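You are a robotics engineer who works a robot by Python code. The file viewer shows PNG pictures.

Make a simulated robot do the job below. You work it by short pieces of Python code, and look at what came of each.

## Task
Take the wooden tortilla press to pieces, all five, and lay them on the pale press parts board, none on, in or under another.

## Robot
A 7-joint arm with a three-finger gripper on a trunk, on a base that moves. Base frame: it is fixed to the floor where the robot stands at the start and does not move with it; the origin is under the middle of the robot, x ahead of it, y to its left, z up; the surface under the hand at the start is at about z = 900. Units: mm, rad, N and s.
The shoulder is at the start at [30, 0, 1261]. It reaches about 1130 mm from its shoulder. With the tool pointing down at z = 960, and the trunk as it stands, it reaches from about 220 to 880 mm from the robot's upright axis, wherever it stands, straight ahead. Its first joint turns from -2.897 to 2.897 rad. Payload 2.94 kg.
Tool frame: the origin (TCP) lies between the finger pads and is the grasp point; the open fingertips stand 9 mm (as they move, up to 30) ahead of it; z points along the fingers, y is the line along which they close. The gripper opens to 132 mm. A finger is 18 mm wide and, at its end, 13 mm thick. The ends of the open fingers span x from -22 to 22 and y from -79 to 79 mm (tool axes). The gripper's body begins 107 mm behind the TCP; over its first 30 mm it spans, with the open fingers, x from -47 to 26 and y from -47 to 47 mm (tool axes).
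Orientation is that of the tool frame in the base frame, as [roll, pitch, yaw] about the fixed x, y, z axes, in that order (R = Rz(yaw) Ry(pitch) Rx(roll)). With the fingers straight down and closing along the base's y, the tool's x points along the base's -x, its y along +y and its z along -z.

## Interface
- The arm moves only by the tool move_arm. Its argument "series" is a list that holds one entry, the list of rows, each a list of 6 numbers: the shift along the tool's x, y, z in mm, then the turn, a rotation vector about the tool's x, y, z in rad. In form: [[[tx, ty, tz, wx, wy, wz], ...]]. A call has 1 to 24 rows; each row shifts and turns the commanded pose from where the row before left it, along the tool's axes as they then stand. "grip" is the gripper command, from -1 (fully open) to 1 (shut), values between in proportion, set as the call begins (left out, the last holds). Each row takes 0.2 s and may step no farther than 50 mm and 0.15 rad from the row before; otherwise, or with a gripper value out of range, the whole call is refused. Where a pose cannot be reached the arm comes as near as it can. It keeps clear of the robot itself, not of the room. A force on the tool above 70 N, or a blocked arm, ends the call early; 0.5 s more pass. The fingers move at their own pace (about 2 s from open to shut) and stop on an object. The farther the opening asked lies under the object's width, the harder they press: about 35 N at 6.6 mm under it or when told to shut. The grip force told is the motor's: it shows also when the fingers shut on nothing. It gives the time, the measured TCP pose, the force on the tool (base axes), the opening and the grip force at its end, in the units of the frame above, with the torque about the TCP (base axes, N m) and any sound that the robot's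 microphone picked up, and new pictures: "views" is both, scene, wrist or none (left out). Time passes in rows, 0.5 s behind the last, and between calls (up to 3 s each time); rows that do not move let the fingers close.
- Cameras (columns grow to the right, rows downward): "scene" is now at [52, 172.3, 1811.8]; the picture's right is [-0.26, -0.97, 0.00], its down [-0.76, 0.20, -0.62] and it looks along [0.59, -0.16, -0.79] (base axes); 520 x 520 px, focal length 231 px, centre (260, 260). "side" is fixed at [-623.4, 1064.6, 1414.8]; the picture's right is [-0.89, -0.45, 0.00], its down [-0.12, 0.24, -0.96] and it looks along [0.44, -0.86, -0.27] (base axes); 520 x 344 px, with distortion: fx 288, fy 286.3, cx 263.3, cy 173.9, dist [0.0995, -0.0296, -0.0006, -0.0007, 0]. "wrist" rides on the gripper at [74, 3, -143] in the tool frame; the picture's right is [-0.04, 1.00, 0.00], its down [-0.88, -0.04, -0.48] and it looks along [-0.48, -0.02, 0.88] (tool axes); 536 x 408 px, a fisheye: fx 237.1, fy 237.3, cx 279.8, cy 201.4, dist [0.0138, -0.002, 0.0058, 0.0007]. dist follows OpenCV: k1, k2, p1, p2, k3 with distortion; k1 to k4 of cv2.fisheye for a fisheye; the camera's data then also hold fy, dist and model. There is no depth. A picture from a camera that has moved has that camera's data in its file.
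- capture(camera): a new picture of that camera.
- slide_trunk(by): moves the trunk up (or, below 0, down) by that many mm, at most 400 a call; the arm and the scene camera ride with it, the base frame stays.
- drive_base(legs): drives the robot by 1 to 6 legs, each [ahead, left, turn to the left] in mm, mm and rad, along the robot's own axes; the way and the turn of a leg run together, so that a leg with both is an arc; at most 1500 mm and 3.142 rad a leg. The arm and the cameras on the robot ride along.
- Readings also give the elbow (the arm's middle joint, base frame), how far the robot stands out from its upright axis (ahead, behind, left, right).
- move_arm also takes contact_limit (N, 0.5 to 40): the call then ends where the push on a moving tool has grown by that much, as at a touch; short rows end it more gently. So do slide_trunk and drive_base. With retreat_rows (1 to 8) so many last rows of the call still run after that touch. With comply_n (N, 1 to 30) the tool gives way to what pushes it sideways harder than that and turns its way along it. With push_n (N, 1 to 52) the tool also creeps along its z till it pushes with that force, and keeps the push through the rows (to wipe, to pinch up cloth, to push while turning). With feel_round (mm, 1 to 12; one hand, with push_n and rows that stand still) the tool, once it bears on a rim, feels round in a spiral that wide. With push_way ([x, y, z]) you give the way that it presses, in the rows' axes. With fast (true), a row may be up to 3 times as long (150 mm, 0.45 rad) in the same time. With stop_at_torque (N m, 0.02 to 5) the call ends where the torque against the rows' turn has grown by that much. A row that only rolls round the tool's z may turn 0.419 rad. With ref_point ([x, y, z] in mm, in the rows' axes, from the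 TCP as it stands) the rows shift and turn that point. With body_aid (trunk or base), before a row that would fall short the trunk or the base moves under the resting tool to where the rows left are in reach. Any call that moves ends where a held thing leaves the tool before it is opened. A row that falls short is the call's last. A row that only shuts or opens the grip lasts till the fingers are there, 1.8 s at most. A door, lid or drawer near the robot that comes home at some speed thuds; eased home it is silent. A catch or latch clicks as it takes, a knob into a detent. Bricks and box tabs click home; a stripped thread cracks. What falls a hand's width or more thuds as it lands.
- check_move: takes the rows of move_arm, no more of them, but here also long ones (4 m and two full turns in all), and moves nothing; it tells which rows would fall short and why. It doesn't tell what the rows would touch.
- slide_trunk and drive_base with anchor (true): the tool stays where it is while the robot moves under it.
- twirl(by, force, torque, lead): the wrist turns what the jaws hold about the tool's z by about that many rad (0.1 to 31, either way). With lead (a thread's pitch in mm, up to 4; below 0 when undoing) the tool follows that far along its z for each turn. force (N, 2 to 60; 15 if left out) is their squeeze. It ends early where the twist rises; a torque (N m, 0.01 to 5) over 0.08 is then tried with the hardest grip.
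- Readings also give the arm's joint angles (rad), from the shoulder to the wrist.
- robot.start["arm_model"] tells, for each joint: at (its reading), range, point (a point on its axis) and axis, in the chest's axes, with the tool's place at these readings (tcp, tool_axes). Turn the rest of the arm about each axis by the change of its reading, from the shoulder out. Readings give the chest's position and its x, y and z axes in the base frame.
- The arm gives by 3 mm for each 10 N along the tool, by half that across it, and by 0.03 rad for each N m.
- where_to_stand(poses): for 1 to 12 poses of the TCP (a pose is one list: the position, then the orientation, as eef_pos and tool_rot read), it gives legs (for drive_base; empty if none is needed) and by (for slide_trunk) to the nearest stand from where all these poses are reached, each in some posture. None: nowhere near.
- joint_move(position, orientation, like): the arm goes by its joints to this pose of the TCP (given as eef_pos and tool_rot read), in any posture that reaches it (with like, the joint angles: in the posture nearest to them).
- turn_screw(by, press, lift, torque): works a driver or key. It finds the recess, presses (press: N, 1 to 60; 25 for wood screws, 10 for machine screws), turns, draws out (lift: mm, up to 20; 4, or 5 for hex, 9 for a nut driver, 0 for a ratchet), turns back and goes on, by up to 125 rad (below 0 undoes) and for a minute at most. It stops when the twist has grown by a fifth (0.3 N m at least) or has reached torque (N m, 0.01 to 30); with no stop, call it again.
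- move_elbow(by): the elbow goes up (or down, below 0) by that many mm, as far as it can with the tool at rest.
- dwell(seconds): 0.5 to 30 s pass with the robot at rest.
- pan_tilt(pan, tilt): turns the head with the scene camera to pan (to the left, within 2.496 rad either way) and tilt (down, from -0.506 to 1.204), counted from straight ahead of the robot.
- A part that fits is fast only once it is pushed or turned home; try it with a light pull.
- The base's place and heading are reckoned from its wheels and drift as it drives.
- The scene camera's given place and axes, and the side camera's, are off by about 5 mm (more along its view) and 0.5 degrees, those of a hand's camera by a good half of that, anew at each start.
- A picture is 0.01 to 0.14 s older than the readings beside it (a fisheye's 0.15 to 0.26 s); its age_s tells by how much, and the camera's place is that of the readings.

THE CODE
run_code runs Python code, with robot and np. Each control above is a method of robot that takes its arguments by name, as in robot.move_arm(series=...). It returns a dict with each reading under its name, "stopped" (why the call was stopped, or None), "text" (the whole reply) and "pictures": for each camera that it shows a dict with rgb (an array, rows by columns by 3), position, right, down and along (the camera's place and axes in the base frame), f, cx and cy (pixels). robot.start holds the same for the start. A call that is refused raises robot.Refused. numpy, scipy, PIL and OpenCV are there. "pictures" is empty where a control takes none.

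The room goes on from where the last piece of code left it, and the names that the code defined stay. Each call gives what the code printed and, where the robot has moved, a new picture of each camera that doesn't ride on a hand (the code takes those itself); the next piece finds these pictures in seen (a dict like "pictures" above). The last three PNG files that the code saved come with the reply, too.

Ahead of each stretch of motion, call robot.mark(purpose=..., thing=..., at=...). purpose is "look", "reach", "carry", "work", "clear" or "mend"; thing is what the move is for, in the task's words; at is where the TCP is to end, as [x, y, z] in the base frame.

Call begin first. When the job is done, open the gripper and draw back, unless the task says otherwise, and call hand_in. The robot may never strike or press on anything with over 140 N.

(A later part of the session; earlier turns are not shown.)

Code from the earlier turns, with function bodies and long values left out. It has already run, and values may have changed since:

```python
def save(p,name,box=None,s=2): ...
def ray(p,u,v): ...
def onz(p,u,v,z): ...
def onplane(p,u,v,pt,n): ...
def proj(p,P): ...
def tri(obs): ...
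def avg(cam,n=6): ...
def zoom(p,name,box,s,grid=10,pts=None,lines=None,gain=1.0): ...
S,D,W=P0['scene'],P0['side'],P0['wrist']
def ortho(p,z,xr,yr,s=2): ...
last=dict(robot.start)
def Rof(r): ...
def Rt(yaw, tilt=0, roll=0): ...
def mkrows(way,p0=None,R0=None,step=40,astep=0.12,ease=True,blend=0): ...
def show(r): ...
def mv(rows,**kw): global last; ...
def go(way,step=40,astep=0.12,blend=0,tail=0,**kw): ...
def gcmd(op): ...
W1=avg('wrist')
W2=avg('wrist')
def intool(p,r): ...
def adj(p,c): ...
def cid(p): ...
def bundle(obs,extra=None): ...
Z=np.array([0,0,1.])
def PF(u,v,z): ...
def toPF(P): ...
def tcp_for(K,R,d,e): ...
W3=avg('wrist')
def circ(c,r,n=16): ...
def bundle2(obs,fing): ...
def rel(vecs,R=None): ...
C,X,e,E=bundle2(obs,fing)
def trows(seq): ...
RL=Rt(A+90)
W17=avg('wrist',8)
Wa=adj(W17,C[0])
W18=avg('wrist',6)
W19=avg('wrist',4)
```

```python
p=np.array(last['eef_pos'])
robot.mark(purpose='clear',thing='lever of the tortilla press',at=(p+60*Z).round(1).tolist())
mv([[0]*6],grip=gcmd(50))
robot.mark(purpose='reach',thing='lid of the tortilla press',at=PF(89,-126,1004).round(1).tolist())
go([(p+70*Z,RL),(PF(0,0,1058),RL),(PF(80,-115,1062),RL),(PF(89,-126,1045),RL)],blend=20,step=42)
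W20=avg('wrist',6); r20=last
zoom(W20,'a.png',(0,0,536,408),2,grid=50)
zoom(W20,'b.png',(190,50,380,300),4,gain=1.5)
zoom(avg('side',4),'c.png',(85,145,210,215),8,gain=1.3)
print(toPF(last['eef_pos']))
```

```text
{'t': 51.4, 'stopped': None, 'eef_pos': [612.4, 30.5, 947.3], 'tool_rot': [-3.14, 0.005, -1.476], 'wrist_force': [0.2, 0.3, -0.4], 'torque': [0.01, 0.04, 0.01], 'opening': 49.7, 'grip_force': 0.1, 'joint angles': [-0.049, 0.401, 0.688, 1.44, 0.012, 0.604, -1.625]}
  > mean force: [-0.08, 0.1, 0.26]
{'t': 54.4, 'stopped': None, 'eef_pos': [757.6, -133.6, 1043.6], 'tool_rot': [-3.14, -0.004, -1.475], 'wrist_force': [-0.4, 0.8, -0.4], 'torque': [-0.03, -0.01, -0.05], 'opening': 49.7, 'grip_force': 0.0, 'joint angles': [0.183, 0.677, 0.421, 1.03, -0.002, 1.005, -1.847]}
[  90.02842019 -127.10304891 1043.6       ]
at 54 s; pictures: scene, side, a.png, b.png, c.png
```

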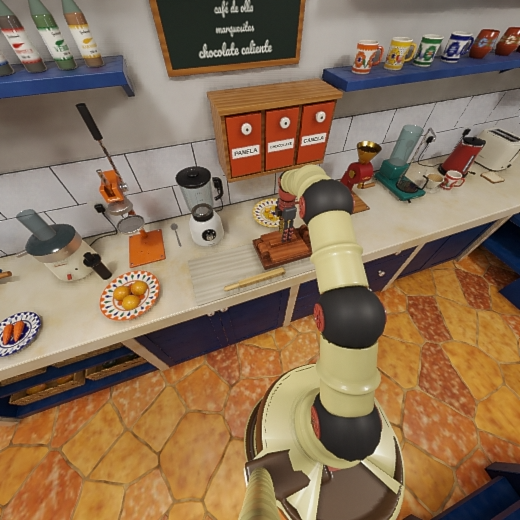

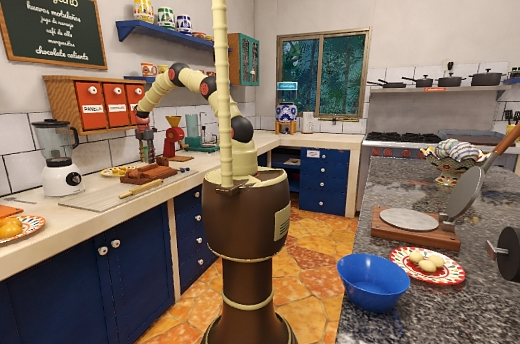

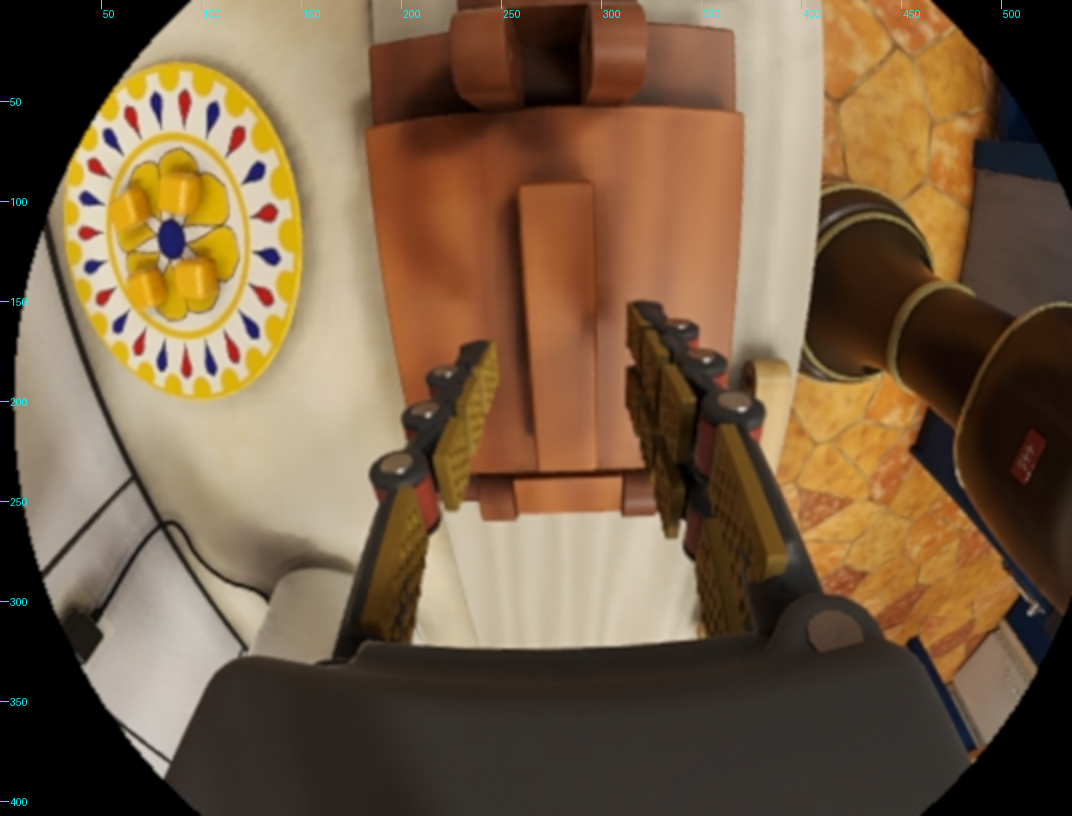

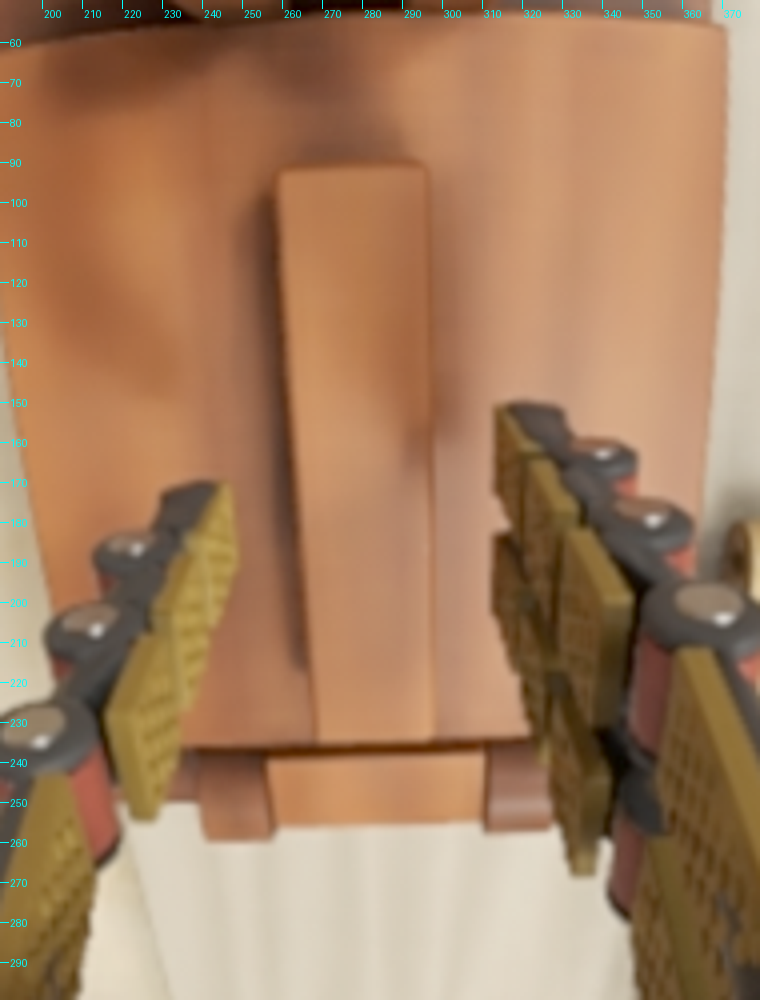

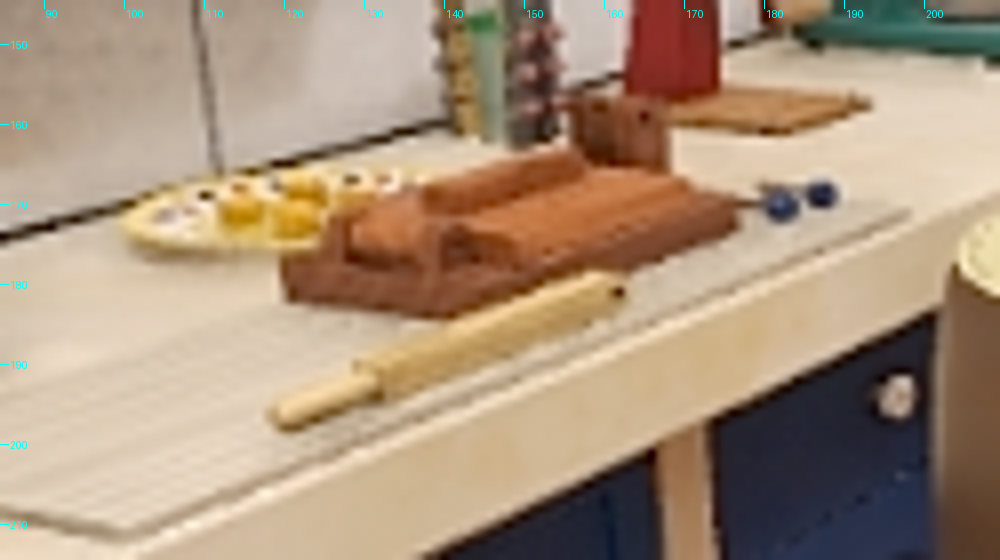

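```python
Wa=adj(W20,C[0])
pts=[toPF(onz(Wa,u,v,995)) for u,v in [(259.3,92),(296.5,90.5),(268.7,234),(297.7,234)]]; print(np.round(pts,1))
uc=np.mean(pts,0)[0]
go([(PF(uc,-126,1003.5),RL)],step=20)
mv([[0]*6,[0]*6],grip=gcmd(18))
assert 25<last['opening']<34 and np.linalg.norm(last['wrist_force'])<8
robot.mark(purpose='carry',thing='lid of the tortilla press',at=PF(86,150,971).round(1).tolist())
mv(rel([4*Z,5*Z,5*Z,5*Z,5*Z,5*Z,5*Z,5*Z,5*Z],RL),contact_limit=22)
W21=avg('wrist',4); r21=last
zoom(W21,'a.png',(0,0,536,408),2,grid=50)
zoom(avg('side',4),'c.png',(85,145,210,215),8,gain=1.3)
print(toPF(last['eef_pos']))
```

```text
[[ 103.9 -193.4  995. ]
 [  75.4 -193.3  995. ]
 [ 104.7  -62.4  995. ]
 [  76.3  -61.2  995. ]]
{'t': 55.6, 'stopped': None, 'eef_pos': [757.6, -132.1, 1003.5], 'tool_rot': [3.137, 0.005, -1.484], 'wrist_force': [0.5, 0.4, -1.1], 'torque': [-0.01, 0.01, 0.0], 'opening': 49.7, 'grip_force': 0.0, 'joint angles': [0.183, 0.726, 0.436, 1.016, 0.005, 0.962, -1.843]}
{'t': 57.3, 'stopped': None, 'eef_pos': [757.1, -131.7, 1003.6], 'tool_rot': [3.136, 0.005, -1.484], 'wrist_force': [0.7, 0.1, 0.7], 'torque': [0.26, 0.0, 0.13], 'opening': 29.9, 'grip_force': 34.6, 'joint angles': [0.182, 0.724, 0.436, 1.018, 0.003, 0.962, -1.843]}
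  > mean force: [0.13, 0.15, -0.04]
{'t': 59.6, 'stopped': None, 'eef_pos': [755.4, -130.9, 1048.4], 'tool_rot': [3.136, 0.006, -1.484], 'wrist_force': [0.3, -0.3, -7.5], 'torque': [0.02, 0.02, 0.0], 'opening': 29.9, 'grip_force': 34.6, 'joint angles': [0.182, 0.672, 0.415, 1.035, 0.005, 1.019, -1.843]}
[  88.08874078 -124.21036093 1048.4       ]
at 60 s; pictures: scene, side, a.png, c.png
```

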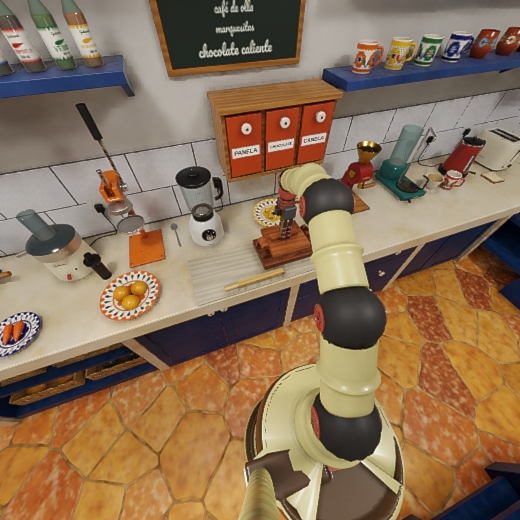

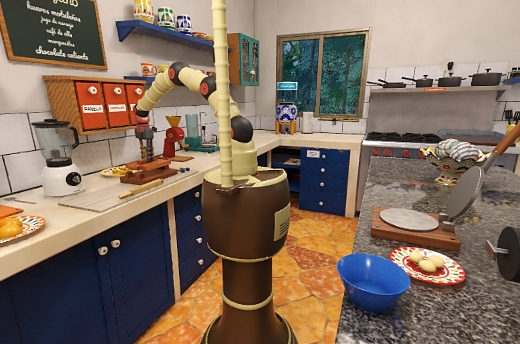

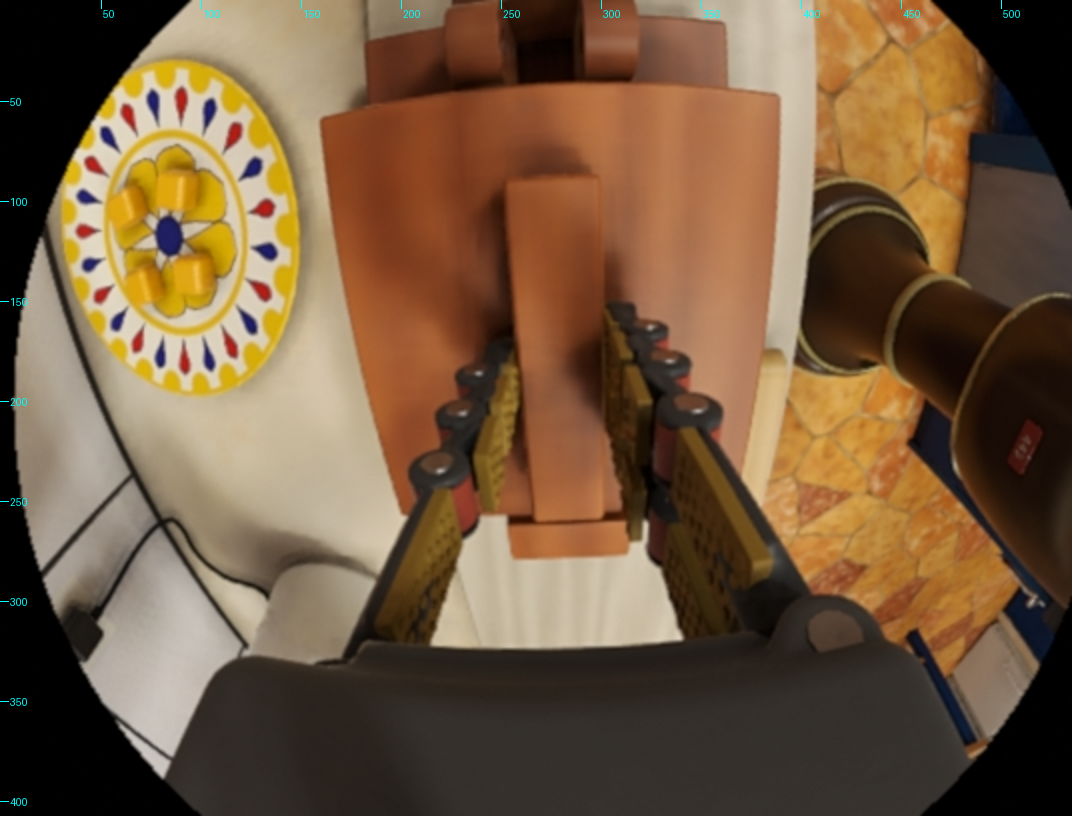

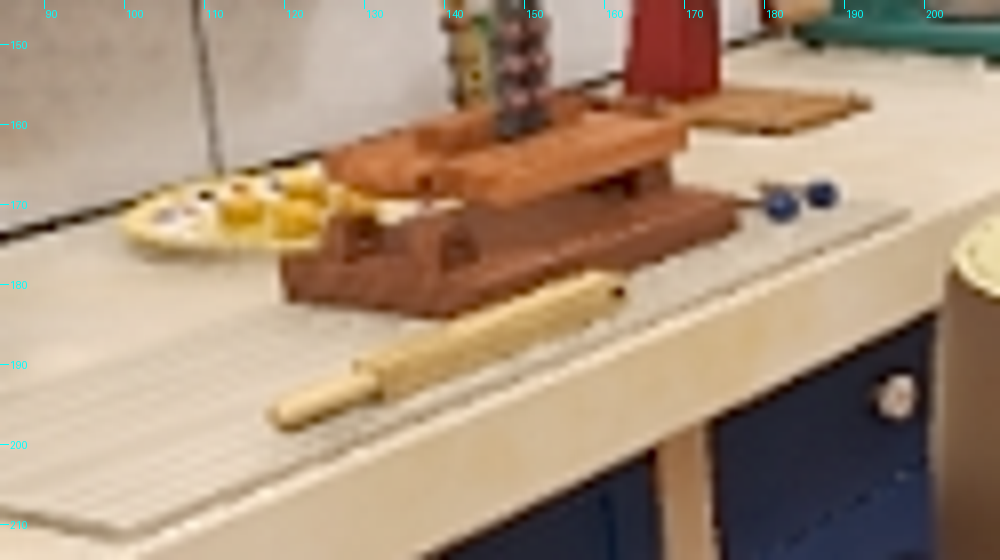

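```python
go([(PF(87,-105,1066),RL),(PF(82,150,1064),RL),(PF(82,150,983),RL)],blend=16,step=36)
print(toPF(last['eef_pos']))
W22=avg('wrist',3)
mv(rel([-4*Z,-3*Z,-2.5*Z,-2*Z,-2*Z,-2*Z,-2*Z,-2*Z],RL),contact_limit=8)
print(toPF(last['eef_pos']))
W23=avg('wrist',4); r23=last
zoom(W23,'a.png',(0,0,536,408),2,grid=50)
zoom(avg('side',4),'c.png',(50,145,210,220),7,gain=1.3)
```

```text
{'t': 63.0, 'stopped': None, 'eef_pos': [723.6, 140.1, 981.5], 'tool_rot': [3.14, 0.001, -1.476], 'wrist_force': [-0.2, 0.5, -7.9], 'torque': [0.07, 0.0, 0.0], 'opening': 29.9, 'grip_force': 35.1, 'joint angles': [-0.197, 0.651, 0.497, 1.126, 0.003, 0.86, -1.471]}
[ 81.59995211 148.57185188 981.5       ]
{'t': 65.3, 'stopped': "stopped in row 8: the force on the tool changed by as much as was asked; the commanded pose now lies on the row's line, as far along as the tool got", 'eef_pos': [725.7, 140.0, 967.9], 'tool_rot': [3.139, 0.001, -1.476], 'wrist_force': [-0.4, 0.5, -5.1], 'torque': [0.17, 0.15, -0.05], 'opening': 29.9, 'grip_force': 34.7, 'joint angles': [-0.197, 0.677, 0.499, 1.11, 0.003, 0.848, -1.473]}
  > stopped in row 8: the force on the tool changed by as much as was asked; the commanded pose now lies on the row's line, as far along as the tool got
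[ 83.68158293 148.27721119 967.9       ]
at 65 s; pictures: scene, side, a.png, c.png
```

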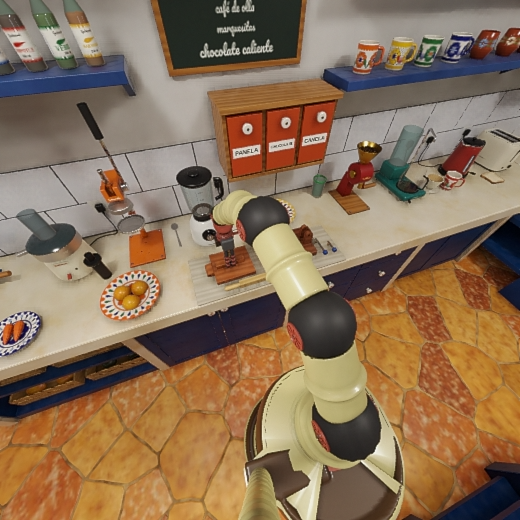

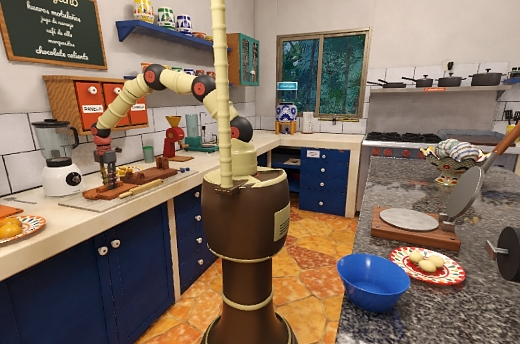

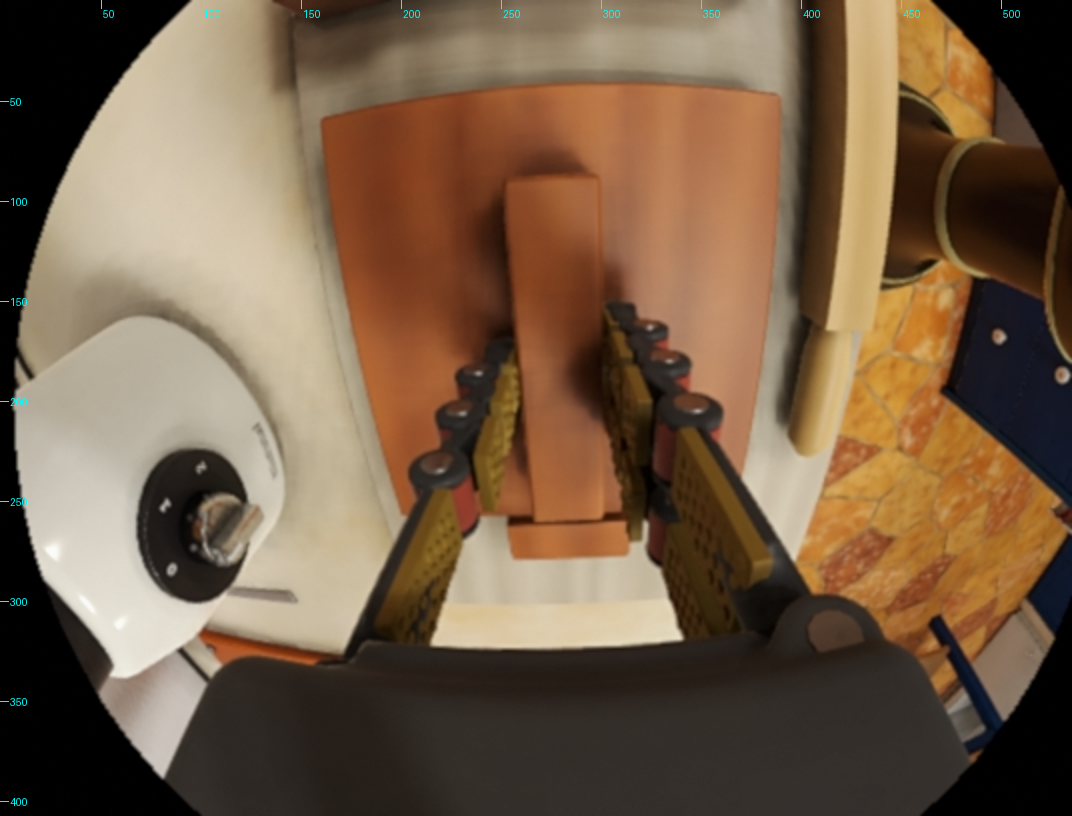

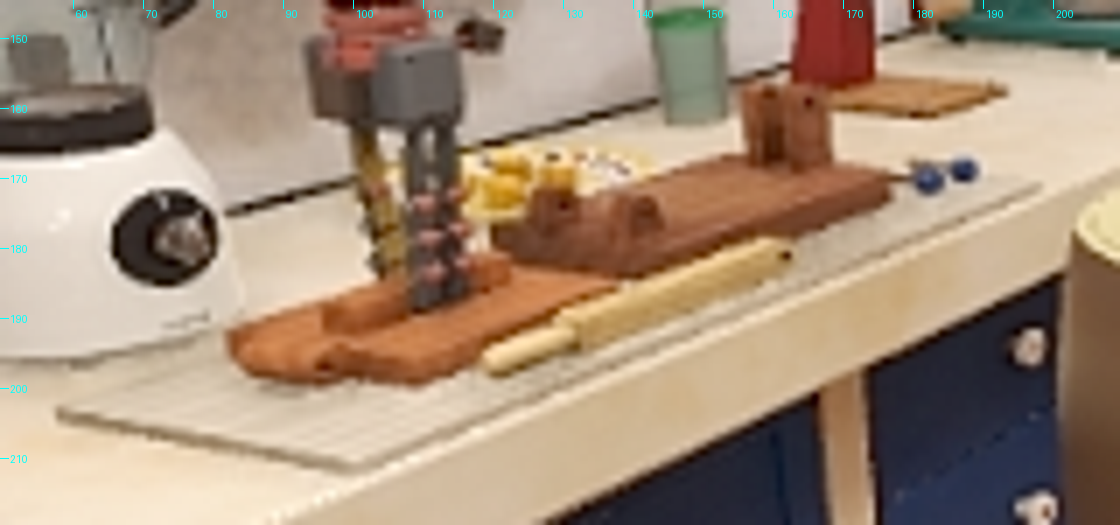

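```python
mv(rel([-1.2*Z],RL))
p=np.array(last['eef_pos'])
end=PF(-10,150,1150)
robot.mark(purpose='clear',thing='lid of the tortilla press',at=end.round(1).tolist())
mv([[0]*6],grip=gcmd(55))
go([(p+70*Z,RL),(end,RL)],blend=25,step=40,grip=-1)
Wf=avg('wrist',6); Sf=avg('scene',6); Df=avg('side',6)
zoom(Wf,'a.png',(0,0,536,408),2,grid=50)
zoom(Sf,'b.png',(175,205,355,315),6,gain=1.2)
zoom(Df,'c.png',(50,145,210,220),7,gain=1.3)
```

```text
{'t': 65.7, 'stopped': None, 'eef_pos': [725.6, 139.7, 967.8], 'tool_rot': [3.139, 0.001, -1.476], 'wrist_force': [0.8, -0.2, -3.2], 'torque': [0.09, 0.25, -0.08], 'opening': 29.9, 'grip_force': 35.2, 'joint angles': [-0.197, 0.679, 0.499, 1.11, 0.003, 0.848, -1.471]}
{'t': 66.7, 'stopped': None, 'eef_pos': [725.7, 140.4, 966.7], 'tool_rot': [-3.136, -0.001, -1.474], 'wrist_force': [0.3, -0.3, -0.5], 'torque': [0.0, 0.0, 0.0], 'opening': 54.5, 'grip_force': 0.0, 'joint angles': [-0.199, 0.679, 0.503, 1.112, -0.003, 0.838, -1.466]}
  > mean force: [-0.23, -0.54, 0.2]
{'t': 68.6, 'stopped': None, 'eef_pos': [632.8, 132.9, 1149.0], 'tool_rot': [3.139, -0.001, -1.48], 'wrist_force': [0.0, 0.6, 0.1], 'torque': [-0.03, -0.01, -0.03], 'opening': 131.5, 'grip_force': 0.0, 'joint angles': [-0.216, 0.264, 0.49, 1.395, -0.002, 0.99, -1.442]}
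at 69 s; pictures: scene, side, a.png, b.png, c.png
```

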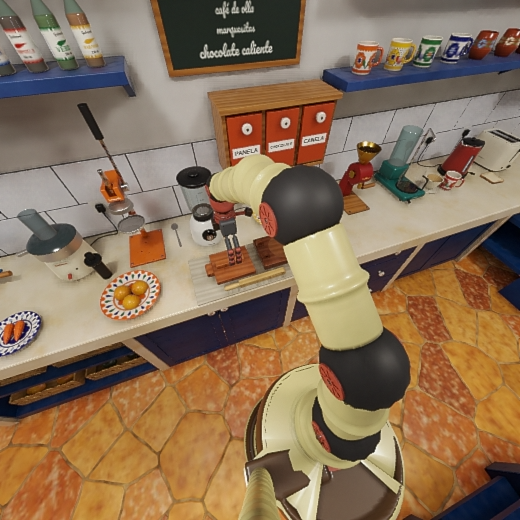

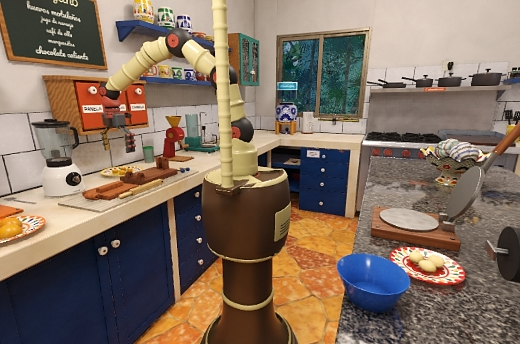

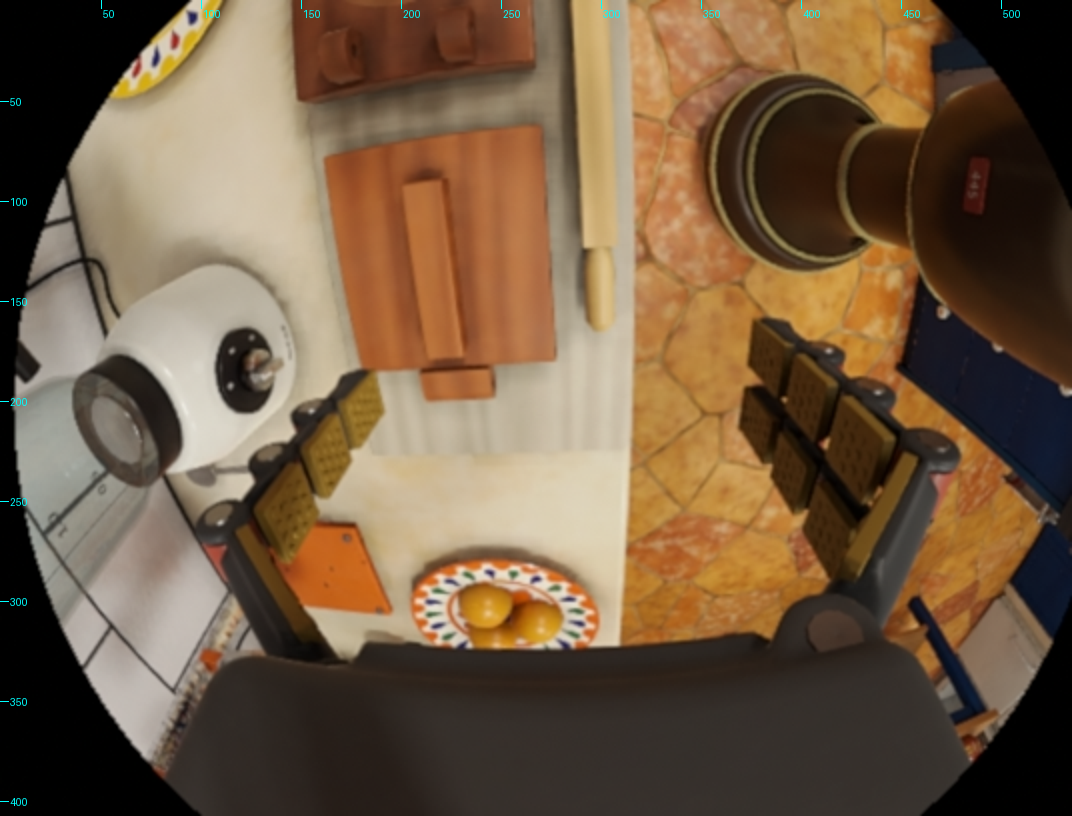

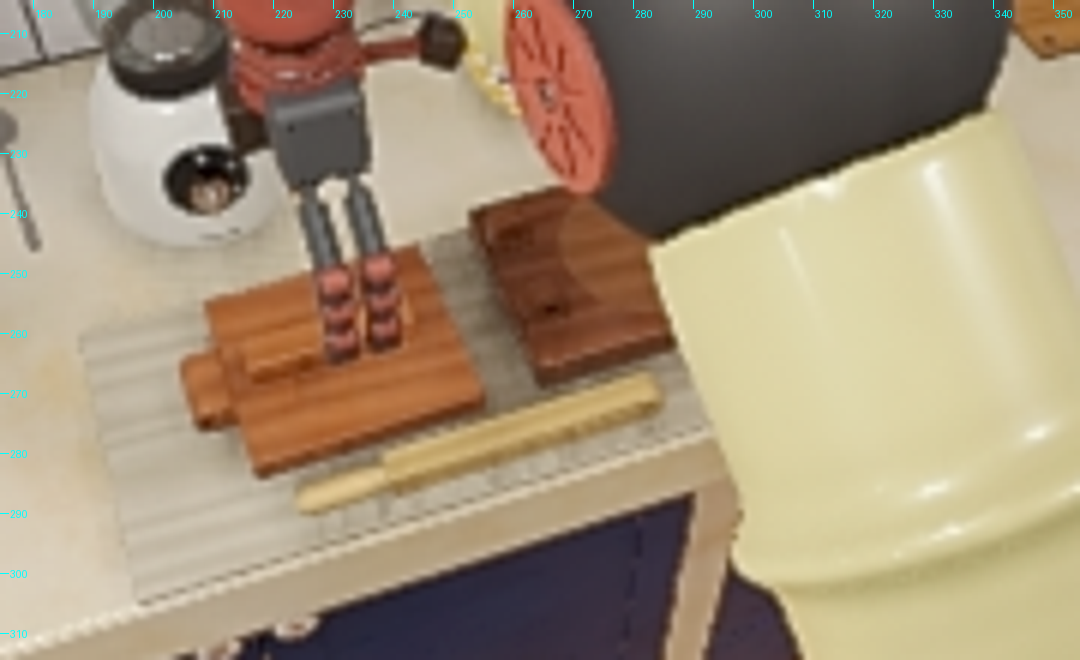

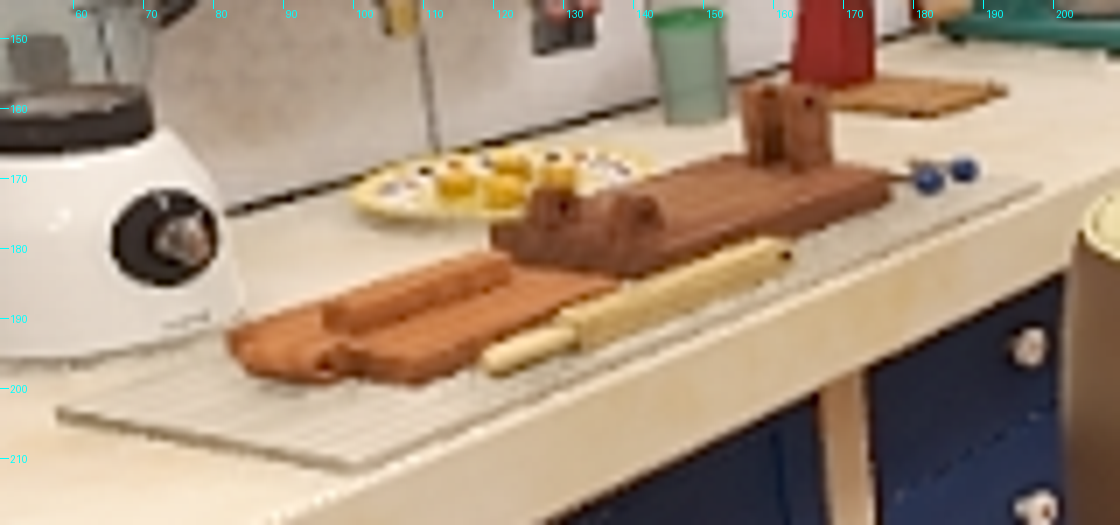

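Request:
hand_in()

```text
Handed in.
```

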